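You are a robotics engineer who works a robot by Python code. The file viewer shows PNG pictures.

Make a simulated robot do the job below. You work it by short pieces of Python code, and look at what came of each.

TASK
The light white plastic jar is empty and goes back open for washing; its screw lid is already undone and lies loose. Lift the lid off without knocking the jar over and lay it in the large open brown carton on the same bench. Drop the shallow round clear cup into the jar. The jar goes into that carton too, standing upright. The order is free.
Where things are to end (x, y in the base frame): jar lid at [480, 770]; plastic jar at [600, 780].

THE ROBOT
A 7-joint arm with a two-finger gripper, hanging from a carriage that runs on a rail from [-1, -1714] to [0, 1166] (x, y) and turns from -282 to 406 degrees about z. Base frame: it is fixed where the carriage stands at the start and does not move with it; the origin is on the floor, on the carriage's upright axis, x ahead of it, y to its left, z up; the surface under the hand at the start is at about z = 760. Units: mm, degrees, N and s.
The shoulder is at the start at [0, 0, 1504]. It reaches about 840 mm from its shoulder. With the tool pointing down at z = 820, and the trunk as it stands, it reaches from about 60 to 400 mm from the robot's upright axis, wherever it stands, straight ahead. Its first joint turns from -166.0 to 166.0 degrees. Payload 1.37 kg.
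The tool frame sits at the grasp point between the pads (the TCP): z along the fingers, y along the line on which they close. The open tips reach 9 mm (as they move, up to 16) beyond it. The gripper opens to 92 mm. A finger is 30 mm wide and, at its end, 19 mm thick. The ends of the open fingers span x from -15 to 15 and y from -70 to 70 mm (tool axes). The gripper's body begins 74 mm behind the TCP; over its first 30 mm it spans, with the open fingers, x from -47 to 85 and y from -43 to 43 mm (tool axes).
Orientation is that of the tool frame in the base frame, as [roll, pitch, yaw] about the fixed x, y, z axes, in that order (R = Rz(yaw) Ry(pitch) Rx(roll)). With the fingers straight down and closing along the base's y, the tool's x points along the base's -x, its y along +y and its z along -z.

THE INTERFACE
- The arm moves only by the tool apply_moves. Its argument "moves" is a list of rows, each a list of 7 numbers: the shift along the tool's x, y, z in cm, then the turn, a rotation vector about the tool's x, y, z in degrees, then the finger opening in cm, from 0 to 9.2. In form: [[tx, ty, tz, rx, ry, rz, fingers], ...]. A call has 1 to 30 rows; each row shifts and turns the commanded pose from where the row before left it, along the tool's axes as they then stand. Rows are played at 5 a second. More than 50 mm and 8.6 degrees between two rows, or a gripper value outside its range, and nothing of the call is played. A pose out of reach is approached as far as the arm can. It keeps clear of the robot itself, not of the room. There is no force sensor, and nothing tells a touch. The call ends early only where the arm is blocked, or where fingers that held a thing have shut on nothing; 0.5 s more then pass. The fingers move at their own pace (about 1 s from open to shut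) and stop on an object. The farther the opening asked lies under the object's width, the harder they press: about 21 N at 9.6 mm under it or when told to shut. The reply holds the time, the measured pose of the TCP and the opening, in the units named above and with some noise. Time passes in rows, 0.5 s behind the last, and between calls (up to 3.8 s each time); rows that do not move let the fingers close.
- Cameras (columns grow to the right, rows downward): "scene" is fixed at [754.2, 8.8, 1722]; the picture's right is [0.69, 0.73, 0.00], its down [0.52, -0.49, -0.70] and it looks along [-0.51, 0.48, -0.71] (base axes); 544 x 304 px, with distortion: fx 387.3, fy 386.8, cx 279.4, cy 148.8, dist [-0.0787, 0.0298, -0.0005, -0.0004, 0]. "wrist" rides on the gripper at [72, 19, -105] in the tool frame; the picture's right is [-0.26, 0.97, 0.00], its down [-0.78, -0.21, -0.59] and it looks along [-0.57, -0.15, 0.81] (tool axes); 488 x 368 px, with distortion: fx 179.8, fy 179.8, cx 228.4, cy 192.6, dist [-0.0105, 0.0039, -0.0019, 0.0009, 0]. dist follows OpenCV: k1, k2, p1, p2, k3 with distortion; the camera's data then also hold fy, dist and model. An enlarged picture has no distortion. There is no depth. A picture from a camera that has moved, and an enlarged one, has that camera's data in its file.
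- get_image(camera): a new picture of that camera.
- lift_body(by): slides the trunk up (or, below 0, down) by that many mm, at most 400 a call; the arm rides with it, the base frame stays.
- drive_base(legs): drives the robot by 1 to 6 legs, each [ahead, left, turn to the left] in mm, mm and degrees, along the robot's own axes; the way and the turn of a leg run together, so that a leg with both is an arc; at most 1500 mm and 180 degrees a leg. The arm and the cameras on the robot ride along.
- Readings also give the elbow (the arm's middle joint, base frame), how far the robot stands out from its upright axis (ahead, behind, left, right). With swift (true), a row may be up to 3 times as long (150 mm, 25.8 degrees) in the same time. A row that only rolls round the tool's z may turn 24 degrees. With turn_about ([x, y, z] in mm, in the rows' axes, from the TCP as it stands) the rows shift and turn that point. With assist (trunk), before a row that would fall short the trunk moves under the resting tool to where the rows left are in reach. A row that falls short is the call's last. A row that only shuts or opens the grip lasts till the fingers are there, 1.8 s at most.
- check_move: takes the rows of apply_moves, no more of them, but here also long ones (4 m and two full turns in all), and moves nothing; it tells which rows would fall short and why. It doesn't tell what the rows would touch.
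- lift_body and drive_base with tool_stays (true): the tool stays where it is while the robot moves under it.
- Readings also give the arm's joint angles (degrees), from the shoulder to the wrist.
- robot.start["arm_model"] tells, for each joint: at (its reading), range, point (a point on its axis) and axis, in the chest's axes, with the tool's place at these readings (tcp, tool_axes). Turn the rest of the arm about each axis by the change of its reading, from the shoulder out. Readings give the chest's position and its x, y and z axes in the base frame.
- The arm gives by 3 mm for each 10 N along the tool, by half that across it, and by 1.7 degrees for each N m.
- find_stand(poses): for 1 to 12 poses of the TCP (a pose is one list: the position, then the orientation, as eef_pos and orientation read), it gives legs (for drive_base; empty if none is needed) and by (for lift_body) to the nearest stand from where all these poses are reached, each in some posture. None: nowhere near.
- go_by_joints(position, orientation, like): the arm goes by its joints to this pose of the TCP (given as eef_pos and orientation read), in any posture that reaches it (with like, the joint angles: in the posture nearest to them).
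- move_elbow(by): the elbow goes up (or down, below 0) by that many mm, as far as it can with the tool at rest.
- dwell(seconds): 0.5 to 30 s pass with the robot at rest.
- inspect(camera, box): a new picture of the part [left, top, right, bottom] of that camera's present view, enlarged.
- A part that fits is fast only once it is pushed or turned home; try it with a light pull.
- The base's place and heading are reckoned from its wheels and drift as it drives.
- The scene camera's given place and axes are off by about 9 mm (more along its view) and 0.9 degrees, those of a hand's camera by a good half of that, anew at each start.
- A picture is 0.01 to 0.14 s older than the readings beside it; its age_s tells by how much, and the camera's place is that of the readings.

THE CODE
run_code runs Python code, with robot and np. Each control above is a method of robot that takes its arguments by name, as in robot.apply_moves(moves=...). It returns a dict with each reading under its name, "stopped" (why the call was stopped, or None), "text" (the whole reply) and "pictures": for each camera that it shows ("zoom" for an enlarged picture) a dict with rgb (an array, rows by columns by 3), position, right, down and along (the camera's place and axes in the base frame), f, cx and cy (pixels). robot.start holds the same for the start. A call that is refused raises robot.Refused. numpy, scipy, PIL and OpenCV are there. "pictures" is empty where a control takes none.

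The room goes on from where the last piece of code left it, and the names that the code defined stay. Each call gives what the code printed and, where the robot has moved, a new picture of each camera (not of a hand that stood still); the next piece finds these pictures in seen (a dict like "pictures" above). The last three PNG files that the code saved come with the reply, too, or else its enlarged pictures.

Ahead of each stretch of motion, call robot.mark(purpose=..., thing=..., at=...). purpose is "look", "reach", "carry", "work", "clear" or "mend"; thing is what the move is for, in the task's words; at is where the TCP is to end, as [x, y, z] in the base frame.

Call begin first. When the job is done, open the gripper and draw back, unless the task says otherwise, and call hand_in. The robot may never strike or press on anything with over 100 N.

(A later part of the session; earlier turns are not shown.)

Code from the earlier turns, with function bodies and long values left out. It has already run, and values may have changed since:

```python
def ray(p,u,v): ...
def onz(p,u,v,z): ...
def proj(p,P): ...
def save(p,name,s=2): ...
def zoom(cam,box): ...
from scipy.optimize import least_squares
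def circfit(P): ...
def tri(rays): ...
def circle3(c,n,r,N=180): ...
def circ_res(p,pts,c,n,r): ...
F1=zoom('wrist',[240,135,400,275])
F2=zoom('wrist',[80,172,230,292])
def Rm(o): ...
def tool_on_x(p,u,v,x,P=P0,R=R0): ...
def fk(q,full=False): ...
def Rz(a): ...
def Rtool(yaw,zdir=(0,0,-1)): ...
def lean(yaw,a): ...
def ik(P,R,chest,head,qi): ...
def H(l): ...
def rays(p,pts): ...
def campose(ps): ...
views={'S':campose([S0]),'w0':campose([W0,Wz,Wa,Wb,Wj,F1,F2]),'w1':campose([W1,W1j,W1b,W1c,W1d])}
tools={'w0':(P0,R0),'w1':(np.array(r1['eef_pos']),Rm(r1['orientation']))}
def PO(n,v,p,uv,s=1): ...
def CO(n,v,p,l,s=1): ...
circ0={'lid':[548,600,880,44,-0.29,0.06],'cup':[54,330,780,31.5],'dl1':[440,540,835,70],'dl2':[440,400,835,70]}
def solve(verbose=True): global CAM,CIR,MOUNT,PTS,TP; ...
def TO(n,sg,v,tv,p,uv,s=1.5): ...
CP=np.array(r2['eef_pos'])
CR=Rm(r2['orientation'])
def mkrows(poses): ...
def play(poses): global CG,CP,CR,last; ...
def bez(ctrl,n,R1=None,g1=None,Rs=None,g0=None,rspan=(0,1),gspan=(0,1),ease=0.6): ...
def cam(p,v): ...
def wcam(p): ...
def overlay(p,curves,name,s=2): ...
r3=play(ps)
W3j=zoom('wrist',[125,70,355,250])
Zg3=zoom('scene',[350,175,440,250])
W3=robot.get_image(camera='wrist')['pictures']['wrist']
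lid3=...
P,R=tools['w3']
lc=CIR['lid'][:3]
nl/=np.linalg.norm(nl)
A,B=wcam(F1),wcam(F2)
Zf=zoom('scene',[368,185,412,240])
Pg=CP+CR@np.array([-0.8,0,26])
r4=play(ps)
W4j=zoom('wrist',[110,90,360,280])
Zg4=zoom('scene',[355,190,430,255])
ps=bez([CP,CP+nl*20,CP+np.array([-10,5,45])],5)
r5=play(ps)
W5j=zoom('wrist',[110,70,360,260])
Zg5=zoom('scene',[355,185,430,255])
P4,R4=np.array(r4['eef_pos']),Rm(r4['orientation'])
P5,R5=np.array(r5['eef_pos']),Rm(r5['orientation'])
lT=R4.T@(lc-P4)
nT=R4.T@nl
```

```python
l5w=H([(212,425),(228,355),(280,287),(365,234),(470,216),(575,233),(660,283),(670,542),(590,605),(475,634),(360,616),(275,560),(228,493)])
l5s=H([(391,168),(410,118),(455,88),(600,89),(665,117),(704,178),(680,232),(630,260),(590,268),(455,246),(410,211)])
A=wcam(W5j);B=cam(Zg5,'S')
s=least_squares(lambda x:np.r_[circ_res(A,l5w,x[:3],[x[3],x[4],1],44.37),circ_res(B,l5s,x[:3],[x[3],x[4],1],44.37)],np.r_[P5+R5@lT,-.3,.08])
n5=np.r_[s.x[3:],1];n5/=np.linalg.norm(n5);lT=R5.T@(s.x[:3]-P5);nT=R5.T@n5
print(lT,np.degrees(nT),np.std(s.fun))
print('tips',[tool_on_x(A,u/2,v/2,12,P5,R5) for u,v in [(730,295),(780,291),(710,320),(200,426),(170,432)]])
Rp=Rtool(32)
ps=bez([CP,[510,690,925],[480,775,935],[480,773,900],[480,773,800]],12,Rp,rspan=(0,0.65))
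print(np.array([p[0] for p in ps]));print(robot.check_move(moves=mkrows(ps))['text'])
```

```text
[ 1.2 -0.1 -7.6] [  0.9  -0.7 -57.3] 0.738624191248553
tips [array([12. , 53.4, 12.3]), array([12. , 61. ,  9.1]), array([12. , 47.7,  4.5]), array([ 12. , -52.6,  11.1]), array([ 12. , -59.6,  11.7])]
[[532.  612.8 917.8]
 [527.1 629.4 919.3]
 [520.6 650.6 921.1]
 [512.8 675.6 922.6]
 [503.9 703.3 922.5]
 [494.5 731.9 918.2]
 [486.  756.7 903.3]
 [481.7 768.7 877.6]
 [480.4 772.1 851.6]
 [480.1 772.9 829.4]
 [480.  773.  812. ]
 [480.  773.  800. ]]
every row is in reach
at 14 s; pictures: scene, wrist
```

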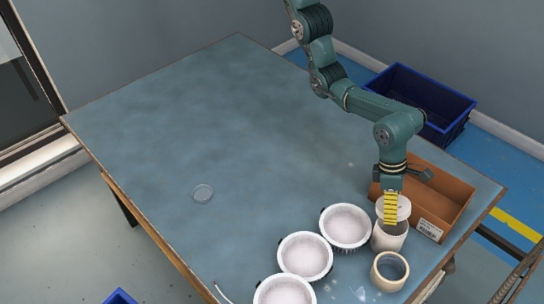

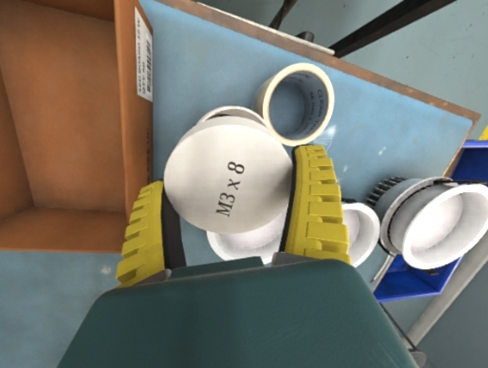

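```python
ps=bez([CP,[505,705,925],[480,778,935],[480,773,910],[480,773,880],[480,773,800]],13,Rp,rspan=(0,0.6))
r6=play(ps)
W6=zoom('wrist',[0,0,488,368]);Zg6=zoom('scene',[355,135,480,250]);Zj6=zoom('scene',[360,202,424,258])
save(W6,'a.png');save(Zg6,'b.png');save(Zj6,'c.png')
```

```text
stopped None | pos [479.7, 773.3, 801.5] aim [480. 773. 800.] ori [-180.0, 0.0, 31.9] rot err [ 0.   0.  -0.1] gap 87.7 q [-123.1, 43.1, -26.2, 71.4, 0.0, -88.3, 158.1]
at 17 s; pictures: scene, wrist, a.png, b.png, c.png
```

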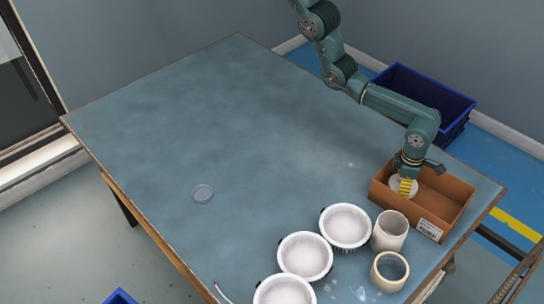

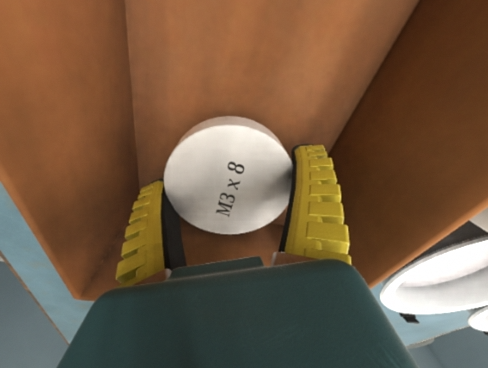

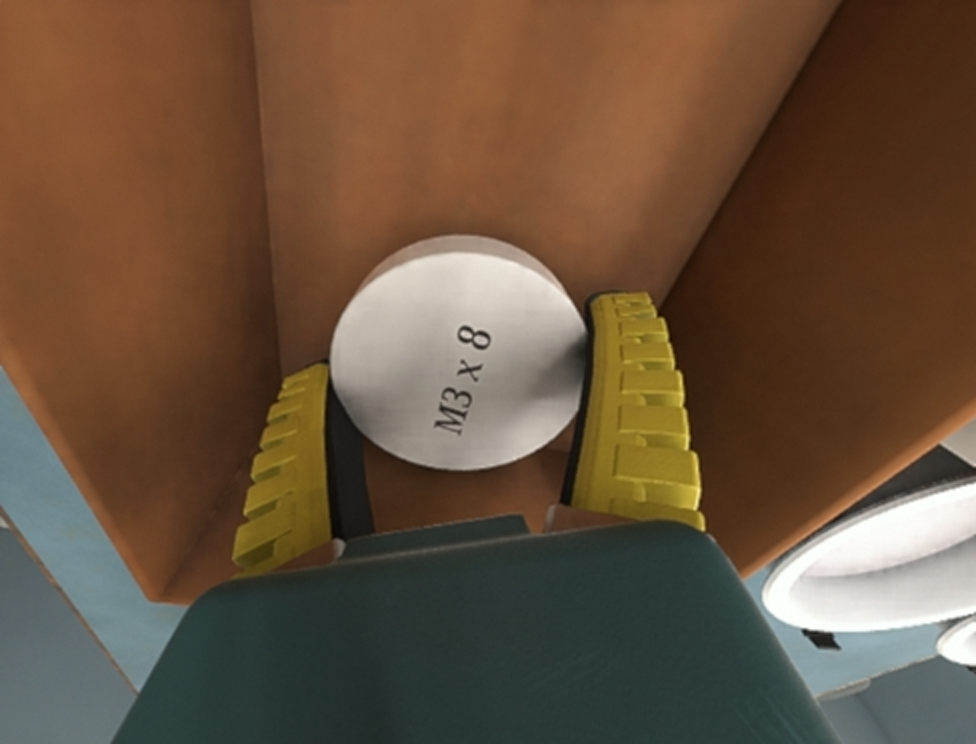

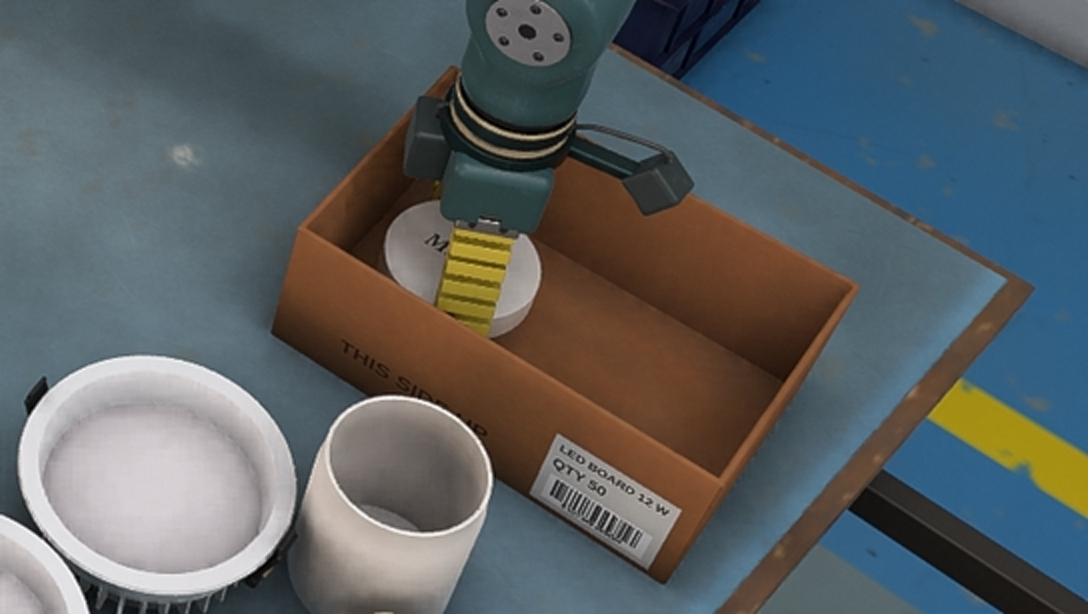

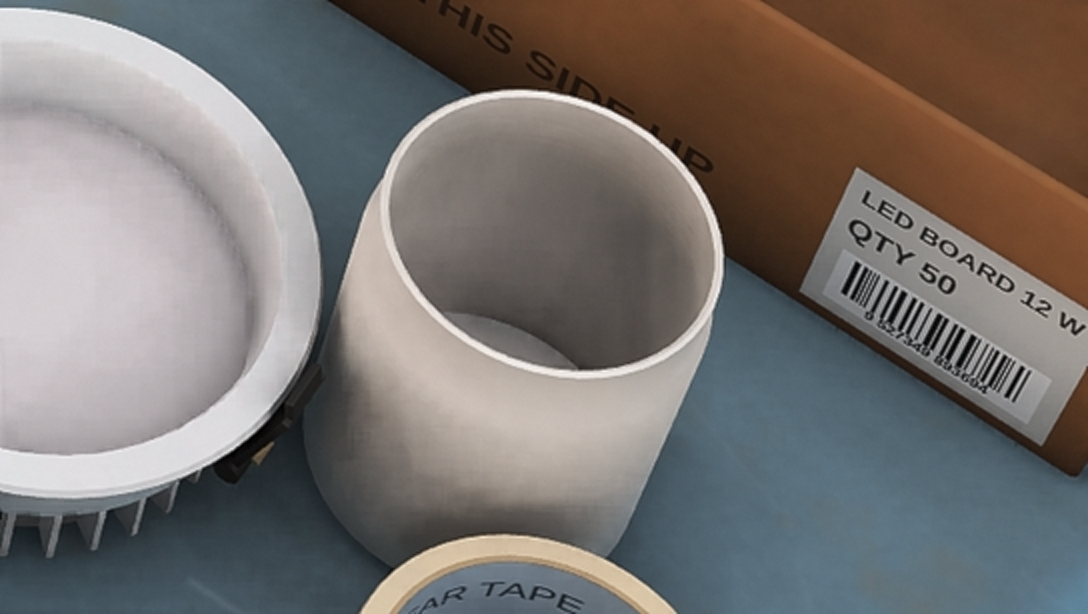

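```python
views['w6']=campose([W6]);views['w5']=campose([W5j])
PO('boxTL','w6',W6,(149,602),1)
jo=H([(381,205),(395,152),(440,108),(520,89),(600,104),(670,150),(712,210),(724,265),(705,320),(650,364),(580,379),(500,361),(435,316),(395,260)])
ji=H([(389,208),(402,158),(445,114),(520,96),(597,111),(665,156),(705,213),(716,265),(698,315),(646,357),(580,370),(503,353),(441,310),(402,256)])
CO('jar','S',Zj6,jo);CO('jar','w5',W5j,H([(345,205),(400,161),(470,143),(540,157),(595,192)]));circ0['jar']=[555,594,867,40]
solve()
A=wcam(W6);B=cam(Zj6,'S')
ex=PTS['boxTR']-PTS['boxTL'];ex[2]=0;ex/=np.linalg.norm(ex);ey=np.cross([0,0,1],ex)
for z in (760,763,766,769):
    print(z,[round((onz(A,u,v,z)-PTS['boxNL'])@ey,1) for u,v in H([(251,10),(266,190),(281,370),(838,5),(750,160),(664,303)])],'width',(PTS['boxTL']-PTS['boxNL'])@ey)
print('inner',circfit([onz(B,u,v,CIR['jar'][2]) for u,v in ji]),'foot',circfit([onz(B,u,v,763) for u,v in H([(305,440),(319,490),(349,535),(385,565),(612,555)])]))
```

```text
mount [-0.19, 3.37, -3.25, 0.07, -0.32, -0.22]
S [2.15, -4.54, 15.44, -1.1, -0.2, -0.14]
w0 [-0.53, -0.46, -0.16, -0.02, 0.03, 0.08]
w1 [0.23, -0.15, 0.12, -0.03, -0.01, 0.02]
w2 [0.15, -0.06, 0.37, 0.0, -0.02, 0.01]
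w3 [-0.14, 0.16, -0.44, 0.04, 0.01, 0.0]
w6 [0.06, 0.25, 0.12, 0.01, 0.01, -0.03]
w5 [0.01, -0.04, -0.04, -0.0, -0.0, 0.0]
8 [563.  597.1 888.1]; M [523.8 591.6 874.7]; boxNL [420.1 684.4 861.4]; boxNLb [421.  684.  763.4]; boxTL [407.4 853.2 859.4]; boxTLin [411.9 848.5 766.5]; boxTR [654.8 870.5 860.7]; spot [293.3 757.9 759.6]; spot2 [526.7 406.5 759.5]; spot3 [564.4 423.7 759.7]; tabc [ 716.7 1044.5  759.4]; x [551.4 595.1 884.1]; 
cup [54.796, 323.945, 778.819, 31.67]
dl1 [452.602, 528.636, 821.511, 72.65]
dl2 [440.372, 381.765, 822.349, 72.707]
jar [553.655, 594.938, 868.403, 40.951]
lid [545.043, 596.652, 880.998, 44.346, -0.304, 0.087]
{'rib': array([14.3, 70.6, -3.6])}
[('dl2', 'S', 1.3), ('dl2', 'w0', 1.2)]
760 [np.float64(167.8), np.float64(167.5), np.float64(167.0), np.float64(1.3), np.float64(0.0), np.float64(0.3)] width 169.21427185483594
763 [np.float64(166.4), np.float64(166.2), np.float64(165.7), np.float64(3.3), np.float64(2.0), np.float64(2.3)] width 169.21427185483594
766 [np.float64(165.1), np.float64(164.8), np.float64(164.3), np.float64(5.3), np.float64(4.0), np.float64(4.3)] width 169.21427185483594
769 [np.float64(163.8), np.float64(163.5), np.float64(163.0), np.float64(7.3), np.float64(6.1), np.float64(6.3)] width 169.21427185483594
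inner (array([553.7, 595. ]), np.float64(38.79957905647506), np.float64(0.23223822363489063)) foot (array([554.2, 594.3]), np.float64(42.87996153594343), np.float64(0.07226230895532425))
at 17 s; pictures: none, as the robot has not moved
```

```python
Pl=np.array([480,773,777.3])
r7=play(bez([CP,Pl],4)+[(Pl,CR,8.0),(Pl,CR,9.2)])
cup=CIR['cup'][:3].copy()
ps=bez([CP,[480,773,900],[480,773,940],[470,763,935],[330,590,915],[110,370,880],[cup[0],cup[1],860],[cup[0],cup[1],812]],24,Rtool(28),8.4,rspan=(.3,.8),gspan=(.3,.35),ease=.5)
print(np.array([p[0] for p in ps]));print(robot.check_move(moves=mkrows(ps))['text'])
save(zoom('scene',[355,135,480,250]),'a.png')
```

```text
stopped None | pos [479.4, 774.5, 777.7] aim [480.  773.  777.3] ori [-180.0, 0.1, 31.9] rot err [-0.1  0.1 -0.1] gap 92.0 q [-123.1, 44.9, -26.5, 64.1, 0.0, -82.5, 158.1]
[[480.  773.  794.7]
 [479.9 772.9 815.2]
 [479.6 772.6 838.9]
 [478.  770.8 865.4]
 [471.4 763.1 892.8]
 [454.3 743.4 910.4]
 [432.  718.2 916.5]
 [407.9 691.1 917.7]
 [382.6 662.9 916.5]
 [356.3 634.1 914. ]
 [329.4 604.7 910.5]
 [302.1 575.2 906.4]
 [274.7 545.9 901.9]
 [247.4 517.1 896.9]
 [220.7 489.1 891.6]
 [194.7 462.1 886. ]
 [169.7 436.4 880. ]
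 [146.  412.4 873.8]
 [123.9 390.2 867.1]
 [103.6 370.2 859.8]
 [ 85.4 352.5 851.6]
 [ 69.9 337.7 841.6]
 [ 58.5 327.2 828.3]
 [ 54.8 323.9 812. ]]
every row is in reach
at 18 s; pictures: scene, wrist, a.png
```

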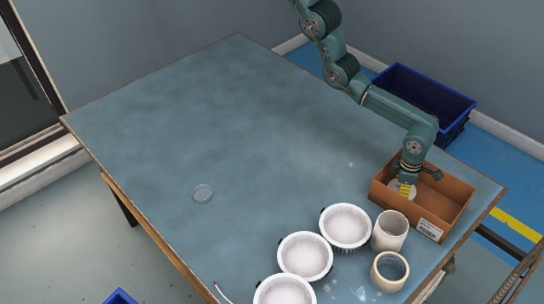

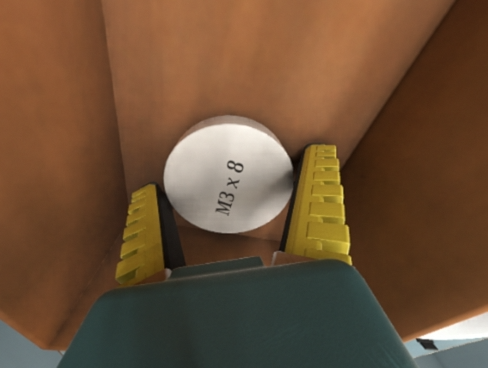

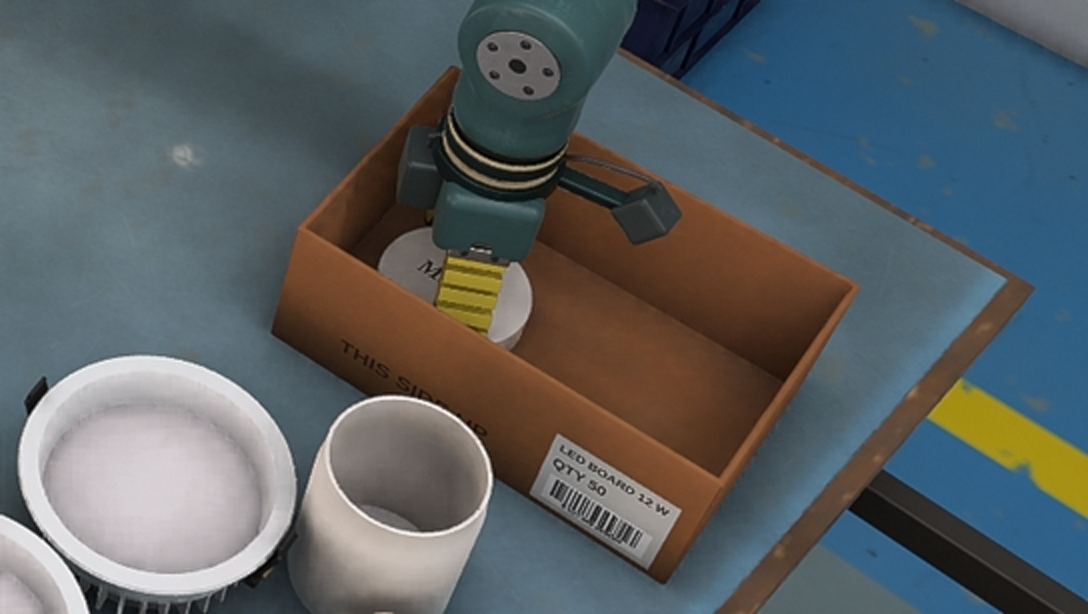

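```python
robot.mark(purpose='clear',thing='jar lid',at=[478,772,888])
r8=play(bez([CP,[480,773,870],[478,772,888]],5))
W8=robot.get_image(camera='wrist')['pictures']['wrist'];W8z=zoom('wrist',[130,60,330,210])
if not r8['stopped']:
    robot.mark(purpose='reach',thing='clear cup',at=[55,324,780])
    ps=bez([CP,[400,690,905],[110,380,880],[cup[0],cup[1],870],[cup[0],cup[1],812]],19,Rtool(28),8.2,gspan=(.3,.35),ease=.55)
    r9=play(ps)
    W9=zoom('wrist',[150,90,320,220]);Zg9=zoom('scene',[160,140,250,215])
    overlay(wcam(W9),[circle3(cup,[0,0,1],31.7,60)],'a.png');save(Zg9,'b.png');save(W8,'c.png')
```

```text
stopped None | pos [478.4, 771.2, 888.6] aim [478. 772. 888.] ori [-180.0, 0.0, 31.9] rot err [ 0.   0.  -0.1] gap 92.0 q [-123.0, 39.7, -20.3, 86.8, 0.0, -106.0, 158.0]
stopped None | pos [55.1, 322.3, 810.7] aim [ 54.8 323.9 812. ] ori [-180.0, -0.2, 28.3] rot err [ 0.1 -0.2  0.3] gap 82.4 q [-38.4, 31.3, -25.4, 90.1, 0.2, -96.1, 77.1]
at 24 s; pictures: scene, wrist, a.png, b.png, c.png
```

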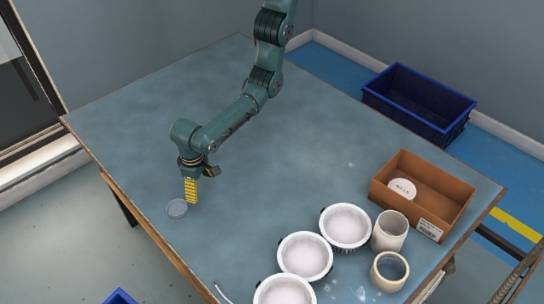

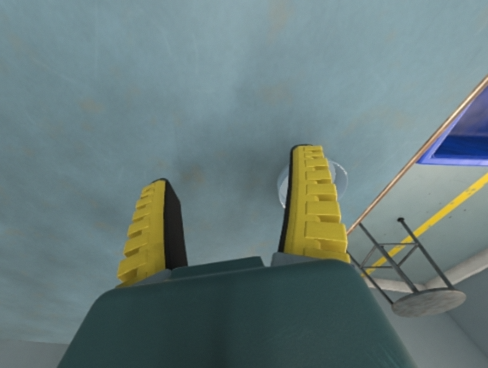

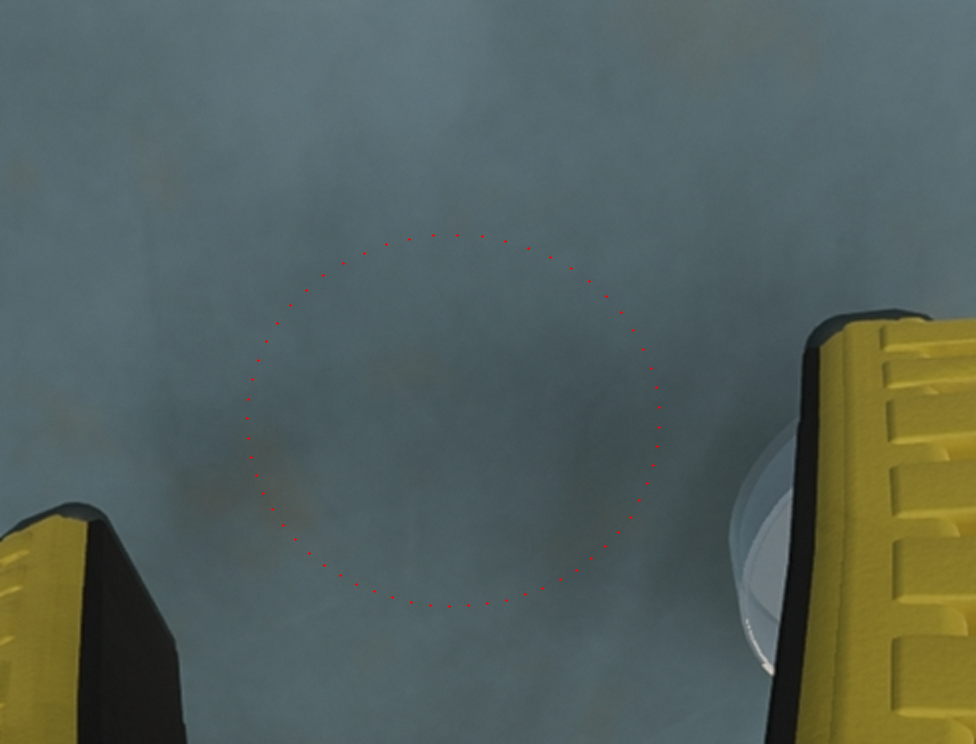

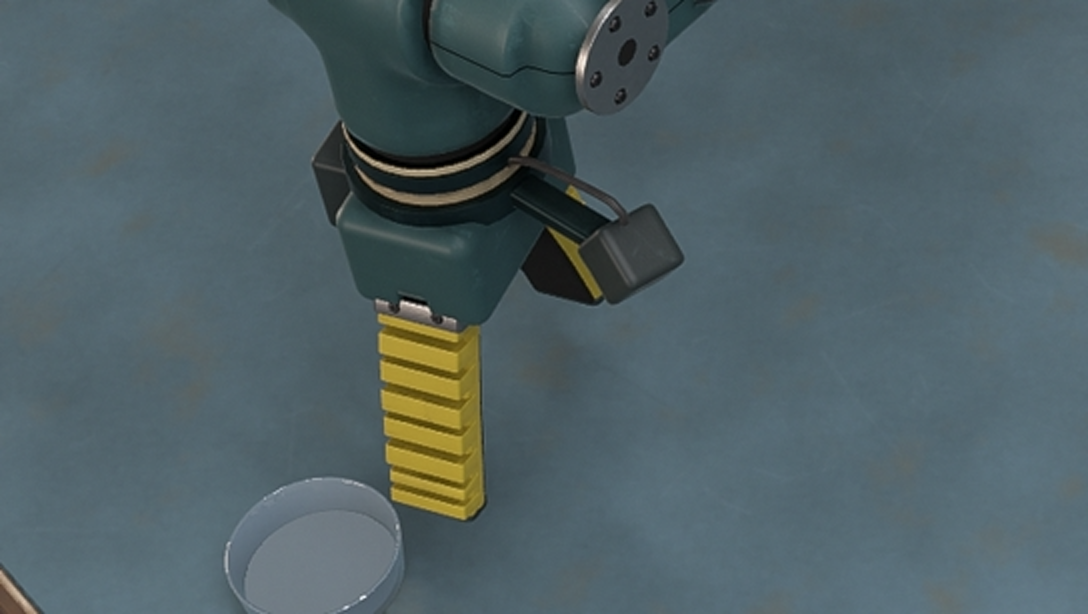

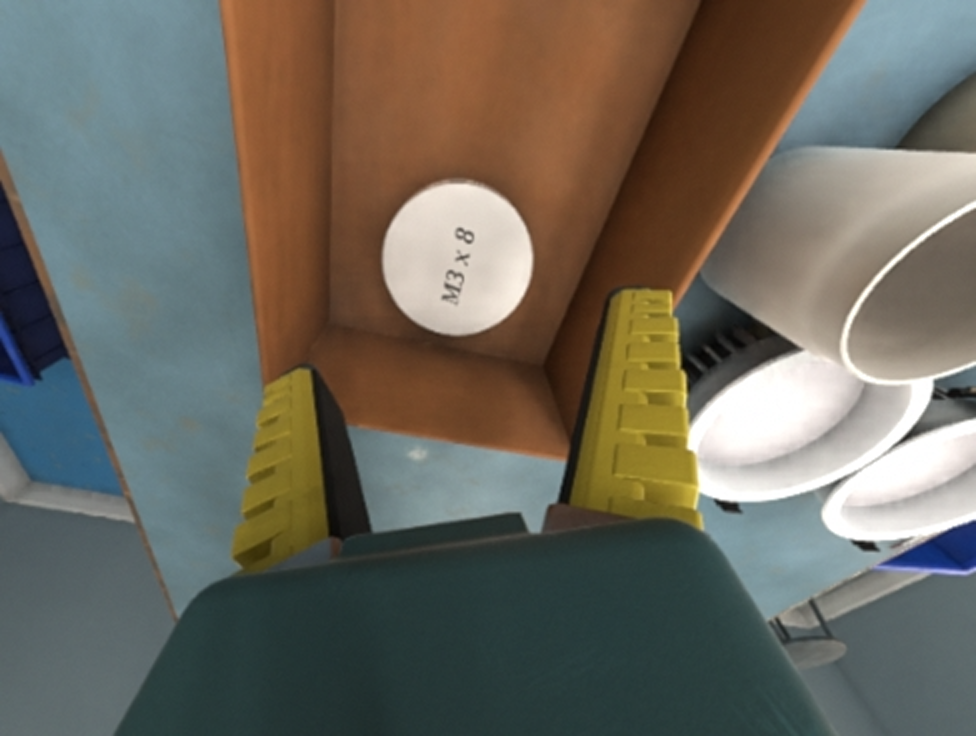

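```python
Zc2=zoom('scene',[145,186,210,231]);Wc2=zoom('wrist',[255,140,375,230])
save(Zc2,'a.png');save(Wc2,'b.png')
Zall=zoom('scene',[340,135,490,304]);overlay(cam(Zall,'S'),[circle3(CIR['jar'][:3],[0,0,1],41,60),circle3(CIR['dl1'][:3],[0,0,1],72.6,60),[PTS[k] for k in('boxNL','boxTL','boxTR')],circle3([480,774,784.5],[0,0,1],44.4,60)],'c.png')
```

```text
at 24 s; pictures: a.png, b.png, c.png
```

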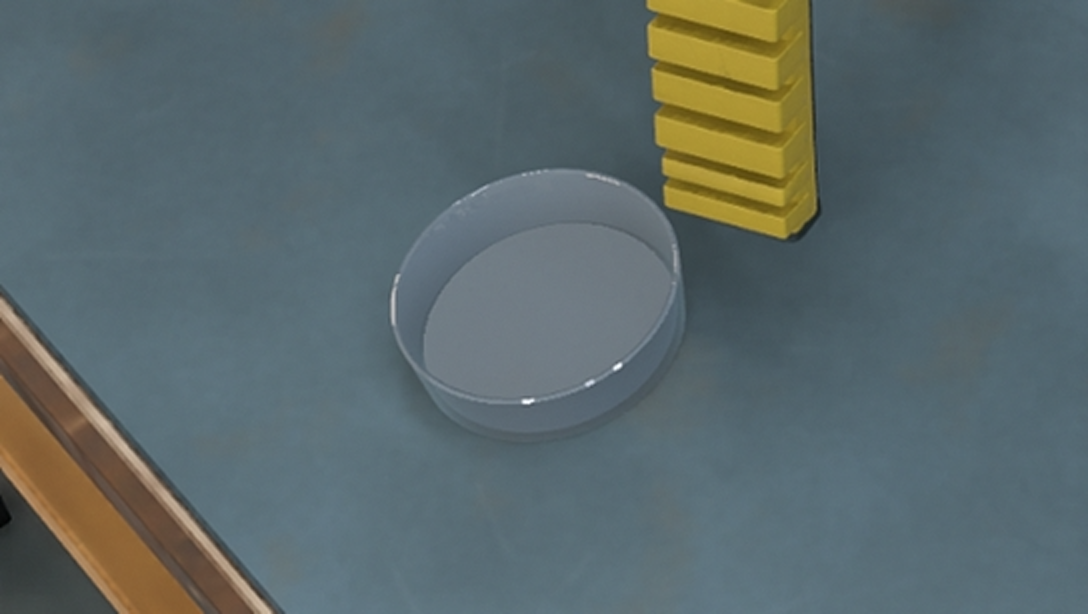

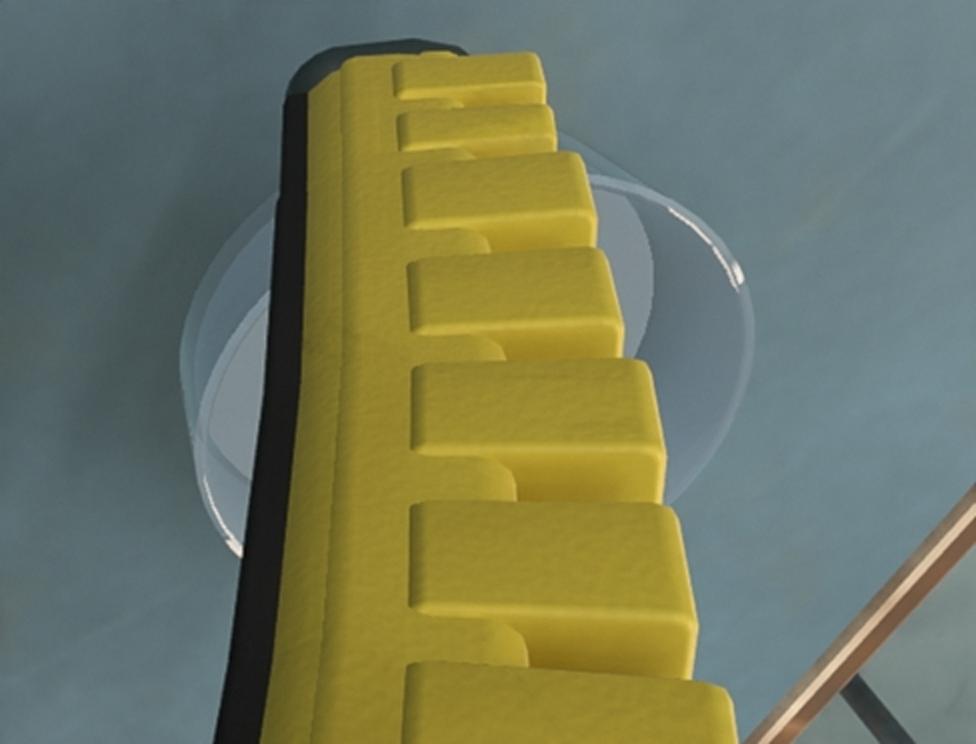

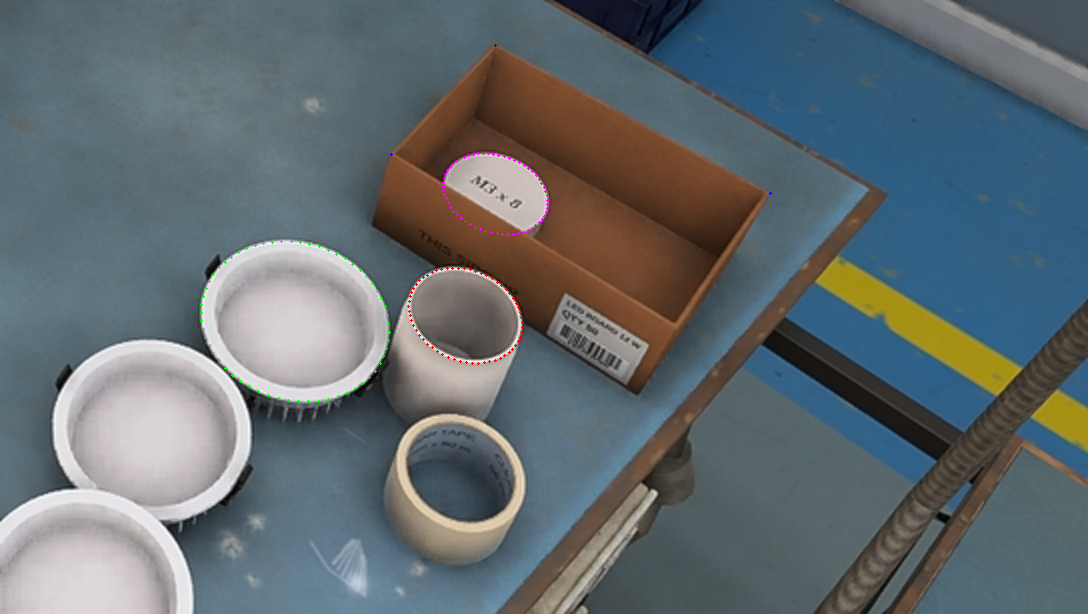

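```python
cs=H([(391,310),(405,257),(450,207),(500,180),(560,169),(620,181),(665,213),(681,265),(665,320),(618,367),(528,403),(460,396),(412,362)])
cw=H([(199,430),(215,360),(265,294),(205,495),(238,553),(600,176),(670,203),(742,270),(755,330),(735,410),(675,497)])
a=circfit([onz(cam(Zc2,'S'),u,v,778.8) for u,v in cs]);b=circfit([onz(wcam(Wc2),u,v,778.8) for u,v in cw]);print(a,b)
cup2=np.r_[(a[0]+b[0])/2,778.8]
ps=bez([CP,[cup2[0],cup2[1]+5,815],[cup2[0],cup2[1],800]],6)
print(robot.check_move(moves=mkrows(ps+[(cup2,CR,8.2)]))['text'])
print(ik(cup2,CR,np.array(last['chest position']),-113,np.array(last['joint angles'])),last['chest position'])
print('tips',[tool_on_x(wcam(Wc2),u/2,v/2,12,np.array(r9['eef_pos']),Rm(r9['orientation'])) for u,v in [(285,95),(330,48),(420,39)]])
```

```text
(array([ 47.3, 234.6]), np.float64(31.880194865411074), np.float64(0.2194272261504323)) (array([ 49. , 239.8]), np.float64(31.682439788041936), np.float64(0.21331347887184723))
every row is in reach
(array([-35. ,  54.3, -20.2,  38.5,   0. , -72.7,  74. ]), np.float64(0.0), array([  51.7,  511.5, 1122. ]), array([  68. ,  434.7, 1060.7])) [1.2, 749.3, 1322.2]
tips [array([12. , 47. , 11.6]), array([12. , 53. , 18.7]), array([12. , 60.1, 16.1])]
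at 24 s; pictures: scene, wrist
```

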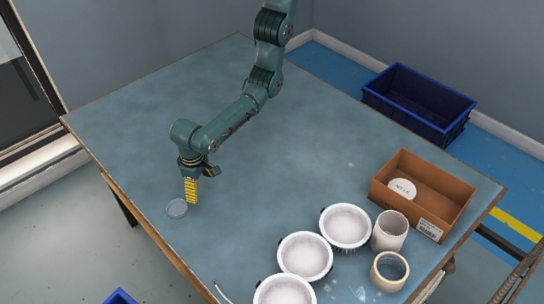

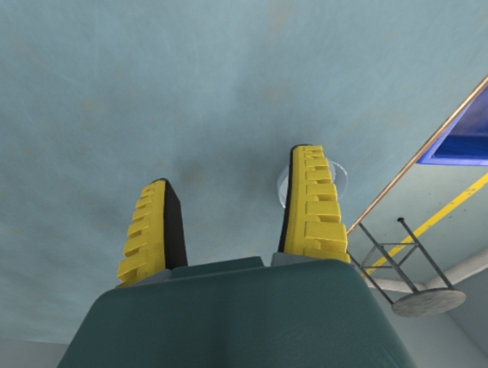

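```python
cup2=np.array([48.5,238.5,778.8])
robot.mark(purpose='reach',thing='clear cup',at=[48,238,780])
r10=play(bez([CP,[50,260,816],[cup2[0],cup2[1],816],[cup2[0],cup2[1],801]],6))
W10=zoom('wrist',[150,100,320,230]);Zg10=zoom('scene',[135,170,215,235])
overlay(wcam(W10),[circle3(cup2,[0,0,1],31.7,60)],'a.png');overlay(cam(Zg10,'S'),[circle3(cup2,[0,0,1],31.7,60)],'b.png')
```

```text
stopped None | pos [49.5, 238.1, 799.6] aim [ 48.5 238.5 801. ] ori [-180.0, -0.1, 28.3] rot err [ 0.  -0.1  0.3] gap 82.4 q [-35.2, 52.8, -24.2, 51.5, 0.1, -80.1, 73.9]
at 26 s; pictures: scene, wrist, a.png, b.png
```

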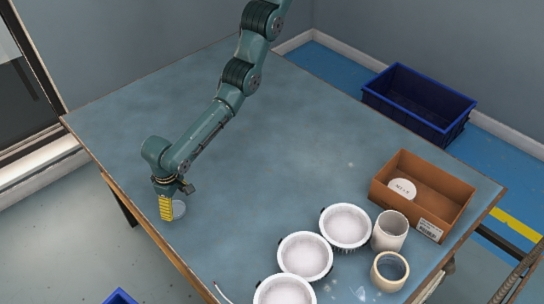

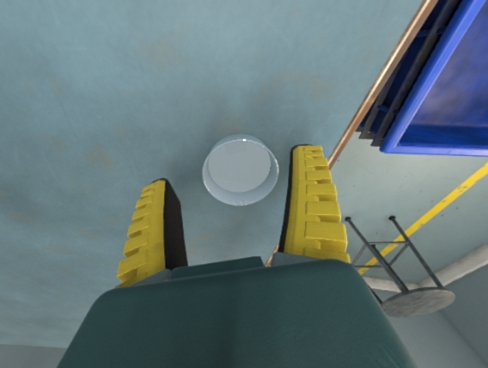

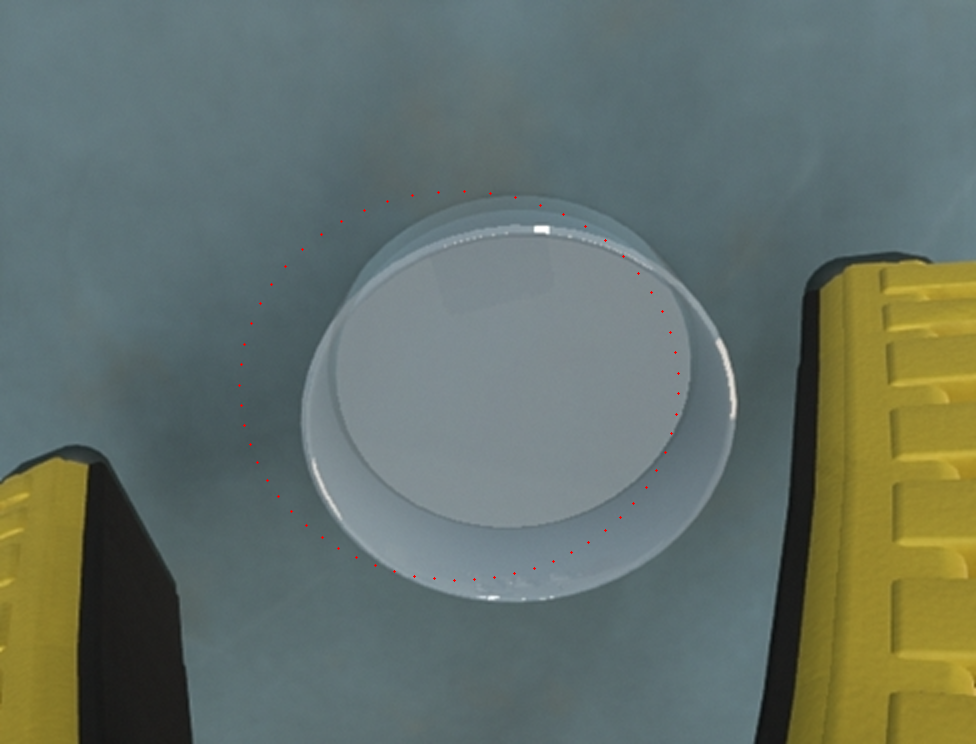

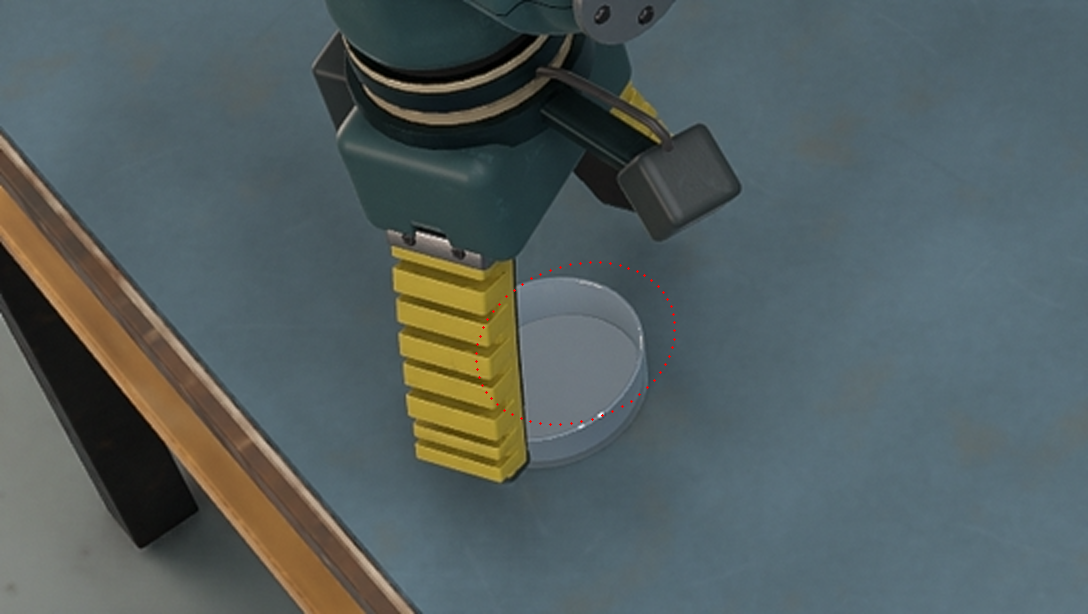

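```python
cw=H([(301,410),(318,342),(365,280),(440,239),(540,225),(620,245),(690,297),(728,360),(737,415),(715,490),(655,558),(560,598),(490,601),(410,580),(340,525),(312,470)])
cs=H([(520,286),(560,277),(605,286),(633,308),(644,345),(632,382),(601,416),(565,433),(530,441)])
a=circfit([onz(cam(Zg10,'S'),u,v,778.8) for u,v in cs]);b=circfit([onz(wcam(W10),u,v,778.8) for u,v in cw]);print(a,b)
print('ages',Zc2['age_s'],Wc2['age_s'],Zg10['age_s'],W10['age_s'])
W10b=zoom('wrist',[150,100,320,230]);print(W10b['position'],W10['position'],W10b['age_s'])
overlay(wcam(W10b),[circle3(np.r_[b[0],778.8],[0,0,1],31.7,60)],'a.png')
```

```text
(array([ 46.9, 227.9]), np.float64(31.595583834035377), np.float64(0.19883172647363614)) (array([ 46., 229.]), np.float64(31.92342520911382), np.float64(0.22930214171770305))
ages 0.033 0.039 0.041 0.047
[120.8 255.2 905.6] [120.8 255.2 905.6] 0.047
at 26 s; pictures: a.png
```

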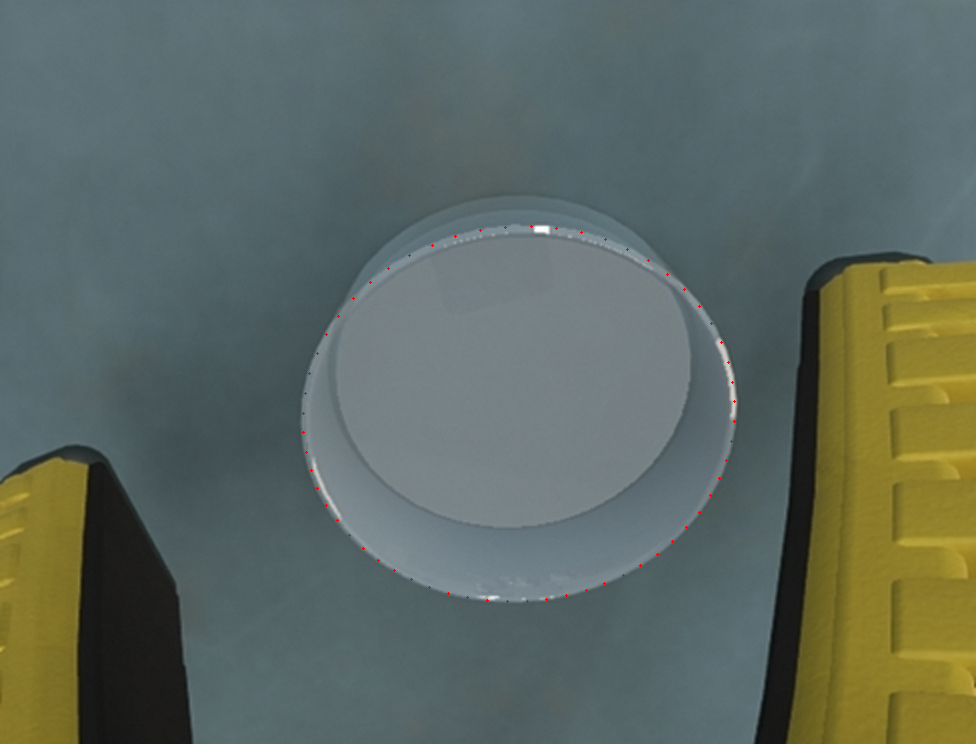

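```python
cup2=np.array([46.1,228.8,778.8]);Pg=np.array([45.8,229.2,781.3])
robot.mark(purpose='reach',thing='clear cup',at=[46,229,780])
r11=play(bez([CP,[Pg[0],Pg[1],797],Pg],4)+[(Pg,CR,8.2),(Pg,CR,5.6)])
W11=zoom('wrist',[140,100,330,245]);Zg11=zoom('scene',[135,170,215,235])
overlay(wcam(W11),[circle3(cup2,[0,0,1],31.7,60)],'a.png');overlay(cam(Zg11,'S'),[circle3(cup2,[0,0,1],31.7,60)],'b.png')
```

```text
stopped None | pos [46.8, 228.5, 781.8] aim [ 45.8 229.2 781.3] ori [179.8, 0.0, 28.3] rot err [-0.2 -0.1  0.3] gap 59.3 q [-34.7, 59.8, -17.6, 24.3, 0.1, -66.3, 73.4]
at 28 s; pictures: scene, wrist, a.png, b.png
```

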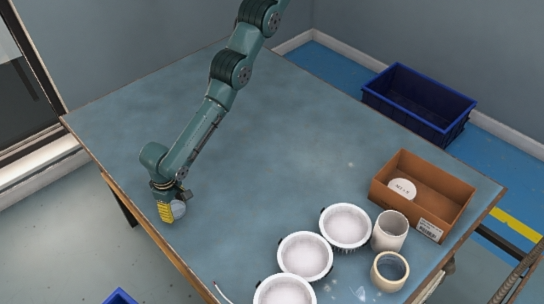

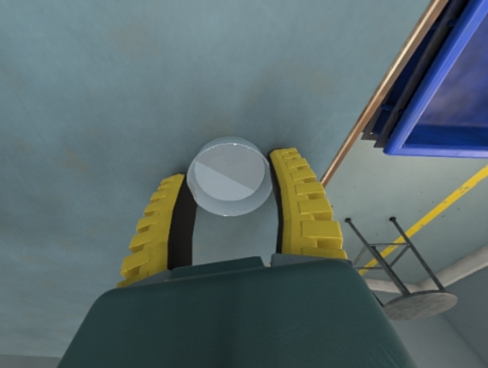

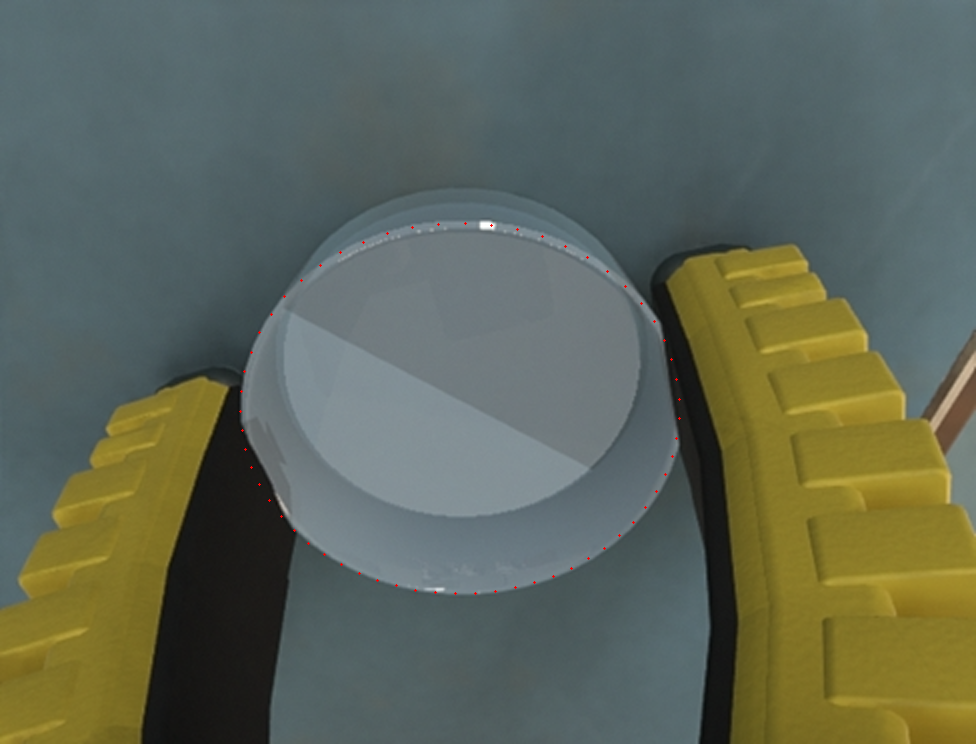

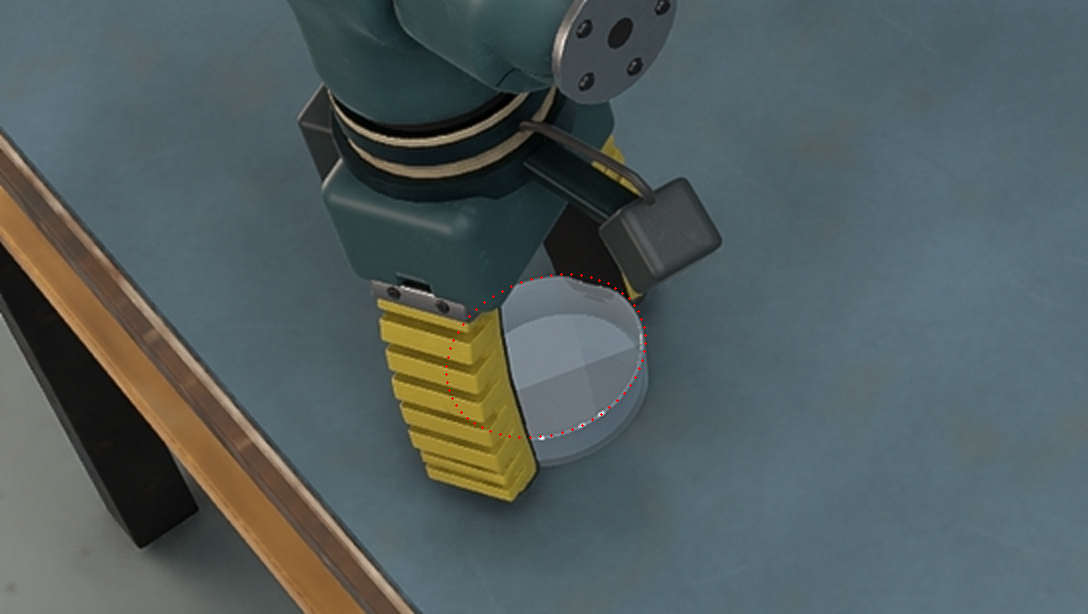

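```python
jar=CIR['jar'][:3].copy();ch=np.array(last['chest position']);print(ch)
q=np.array([-104,55,0,30,0,-82,141.])
for nm,P,R in [('drop0',[*jar[:2],887],lean(28,0)),('drop3',[*jar[:2],887],lean(28,3))]+[(f'{n}{a}',P,lean(28,a)) for a in (4,7,10) for n,P in [('jar',[*jar[:2],858]),('up',[*jar[:2],985]),('over',[600,781,985]),('place',[600,781,863])]]:
    print(nm,*ik(P,R,ch,-113,q))
for a in (0,2):
  ps=bez([CP,CP+[0,0,90],[70,255,900],[330,440,920],[530,578,920],[jar[0],jar[1],922],[jar[0],jar[1],902]],22,lean(28,a),rspan=(.3,.8),ease=.65)
  print(robot.check_move(moves=mkrows(ps+[(np.r_[jar[:2],886],lean(28,a),5.6)]))['text'])
print(np.array([p[0] for p in ps]))
```

```text
[   1.2  749.4 1322.2]
drop0 [-103.4   66.7   -9.4   20.6    0.   -77.8  142.4] 0.0 [ 290.2  700.6 1205.6] [ 372.8  686.7 1151.6]
drop3 [-102.7   54.8    0.2   30.1    1.9  -82.7  141.5] 0.0 [ 271.8  700.2 1171.5] [ 360.2  684.1 1128.5]
jar4 [-102.4   65.7  -11.6   20.4    2.6  -71.4  140.7] 0.0 [ 285.1  696.5 1194.9] [ 364.1  681.7 1136.1]
up4 [-102.4   47.5   13.1   43.9    2.5 -101.4  142. ] 0.0 [ 264.5  700.3 1170.9] [ 361.9  682.2 1160.3]
over4 [-121.3   58.6    6.3   32.5    1.4  -93.6  160.4] 0.0 [ 287.1  791.1 1206.3] [ 383.   805.  1183.5]
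place4 [-121.5   67.6  -12.7   19.8    1.3  -69.3  160.1] 16.3 [ 289.8  792.4 1202. ] [ 369.6  804.3 1143.5]
jar7 [-101.7   52.7   -1.2   30.7    4.6  -76.8  139.8] 0.0 [ 263.8  696.8 1158.3] [ 349.7  679.6 1110.9]
up7 [-101.7   44.4   14.6   47.8    4.5 -101.3  141.8] 0.0 [ 256.8  698.2 1160.6] [ 354.2  678.7 1153.8]
over7 [-120.9   53.     9.6   38.5    2.4  -94.4  160.2] 0.0 [ 277.4  787.7 1187.6] [ 374.7  801.2 1170.9]
place7 [-121.    67.3  -12.7   20.     2.5  -67.2  159.2] 8.5 [ 289.5  789.9 1200.3] [ 369.2  801.1 1141.7]
jar10 [-100.9   47.5    1.8   36.4    6.6  -78.   138.9] 0.0 [ 251.3  695.7 1141.6] [ 339.5  676.7 1099.5]
up10 [-100.9   41.6   15.8   51.3    6.6 -100.9  141.6] 0.0 [ 249.2  696.1 1151.2] [ 346.5  675.2 1147.7]
over10 [-120.5   48.5   11.8   43.6    3.5  -94.5  160. ] 0.0 [ 268.4  784.5 1172.3] [ 366.5  797.4 1160.6]
place10 [-120.5   66.9  -12.7   20.3    3.8  -65.1  158.2] 0.9 [ 289.   787.3 1198.4] [ 368.7  797.7 1139.6]
every row is in reach
every row is in reach
[[ 46.1 229.5 794.5]
 [ 48.2 231.3 812. ]
 [ 55.4 237.2 831.9]
 [ 70.2 248.8 850. ]
 [ 91.3 264.8 864.1]
 [116.7 283.7 875. ]
 [145.2 304.7 883.7]
 [176.1 327.3 890.7]
 [208.9 351.  896.6]
 [242.8 375.4 901.4]
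 [277.5 400.2 905.4]
 [312.2 424.9 908.7]
 [346.5 449.3 911.4]
 [379.7 472.8 913.5]
 [411.5 495.2 915.1]
 [441.4 516.2 916.1]
 [468.8 535.5 916.7]
 [493.4 552.7 916.7]
 [514.9 567.8 916.1]
 [532.9 580.4 914.6]
 [547.2 590.4 911.2]
 [553.7 594.9 902. ]]
at 28 s; pictures: scene, wrist
```

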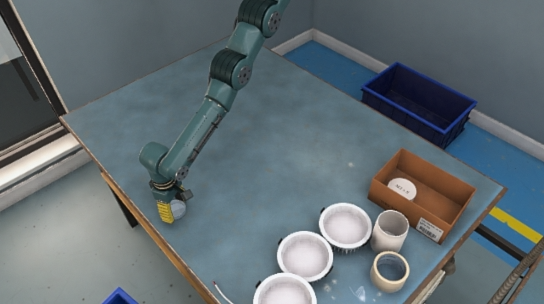

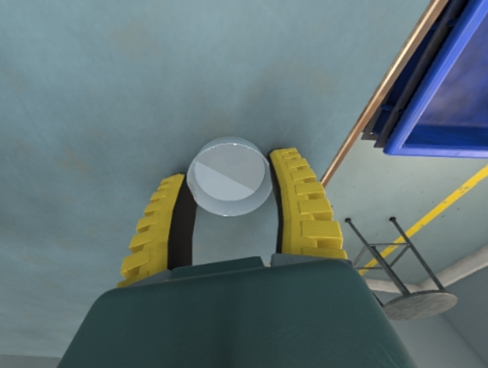

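```python
robot.mark(purpose='carry',thing='clear cup',at=[554,595,887])
r12=play(ps)
W12=zoom('wrist',[140,80,330,225]);Zg12=zoom('scene',[355,185,430,255])
P,R=np.array(r12['eef_pos']),Rm(r12['orientation'])
cv=[circle3(jar,[0,0,1],40.95,90),circle3(P+R@[0,0,3],R[:,2],31.7,60),circle3(P+R@[0,0,22],R[:,2],31,60)]
overlay(wcam(W12),cv,'a.png');overlay(cam(Zg12,'S'),cv,'b.png')
```

```text
stopped None | pos [553.3, 595.8, 901.1] aim [553.7 594.9 902. ] ori [180.0, -2.1, 28.0] rot err [ 0.  -0.1 -0. ] gap 59.3 q [-103.0, 59.2, -9.7, 39.0, 1.3, -86.8, 142.0]
at 33 s; pictures: scene, wrist, a.png, b.png
```

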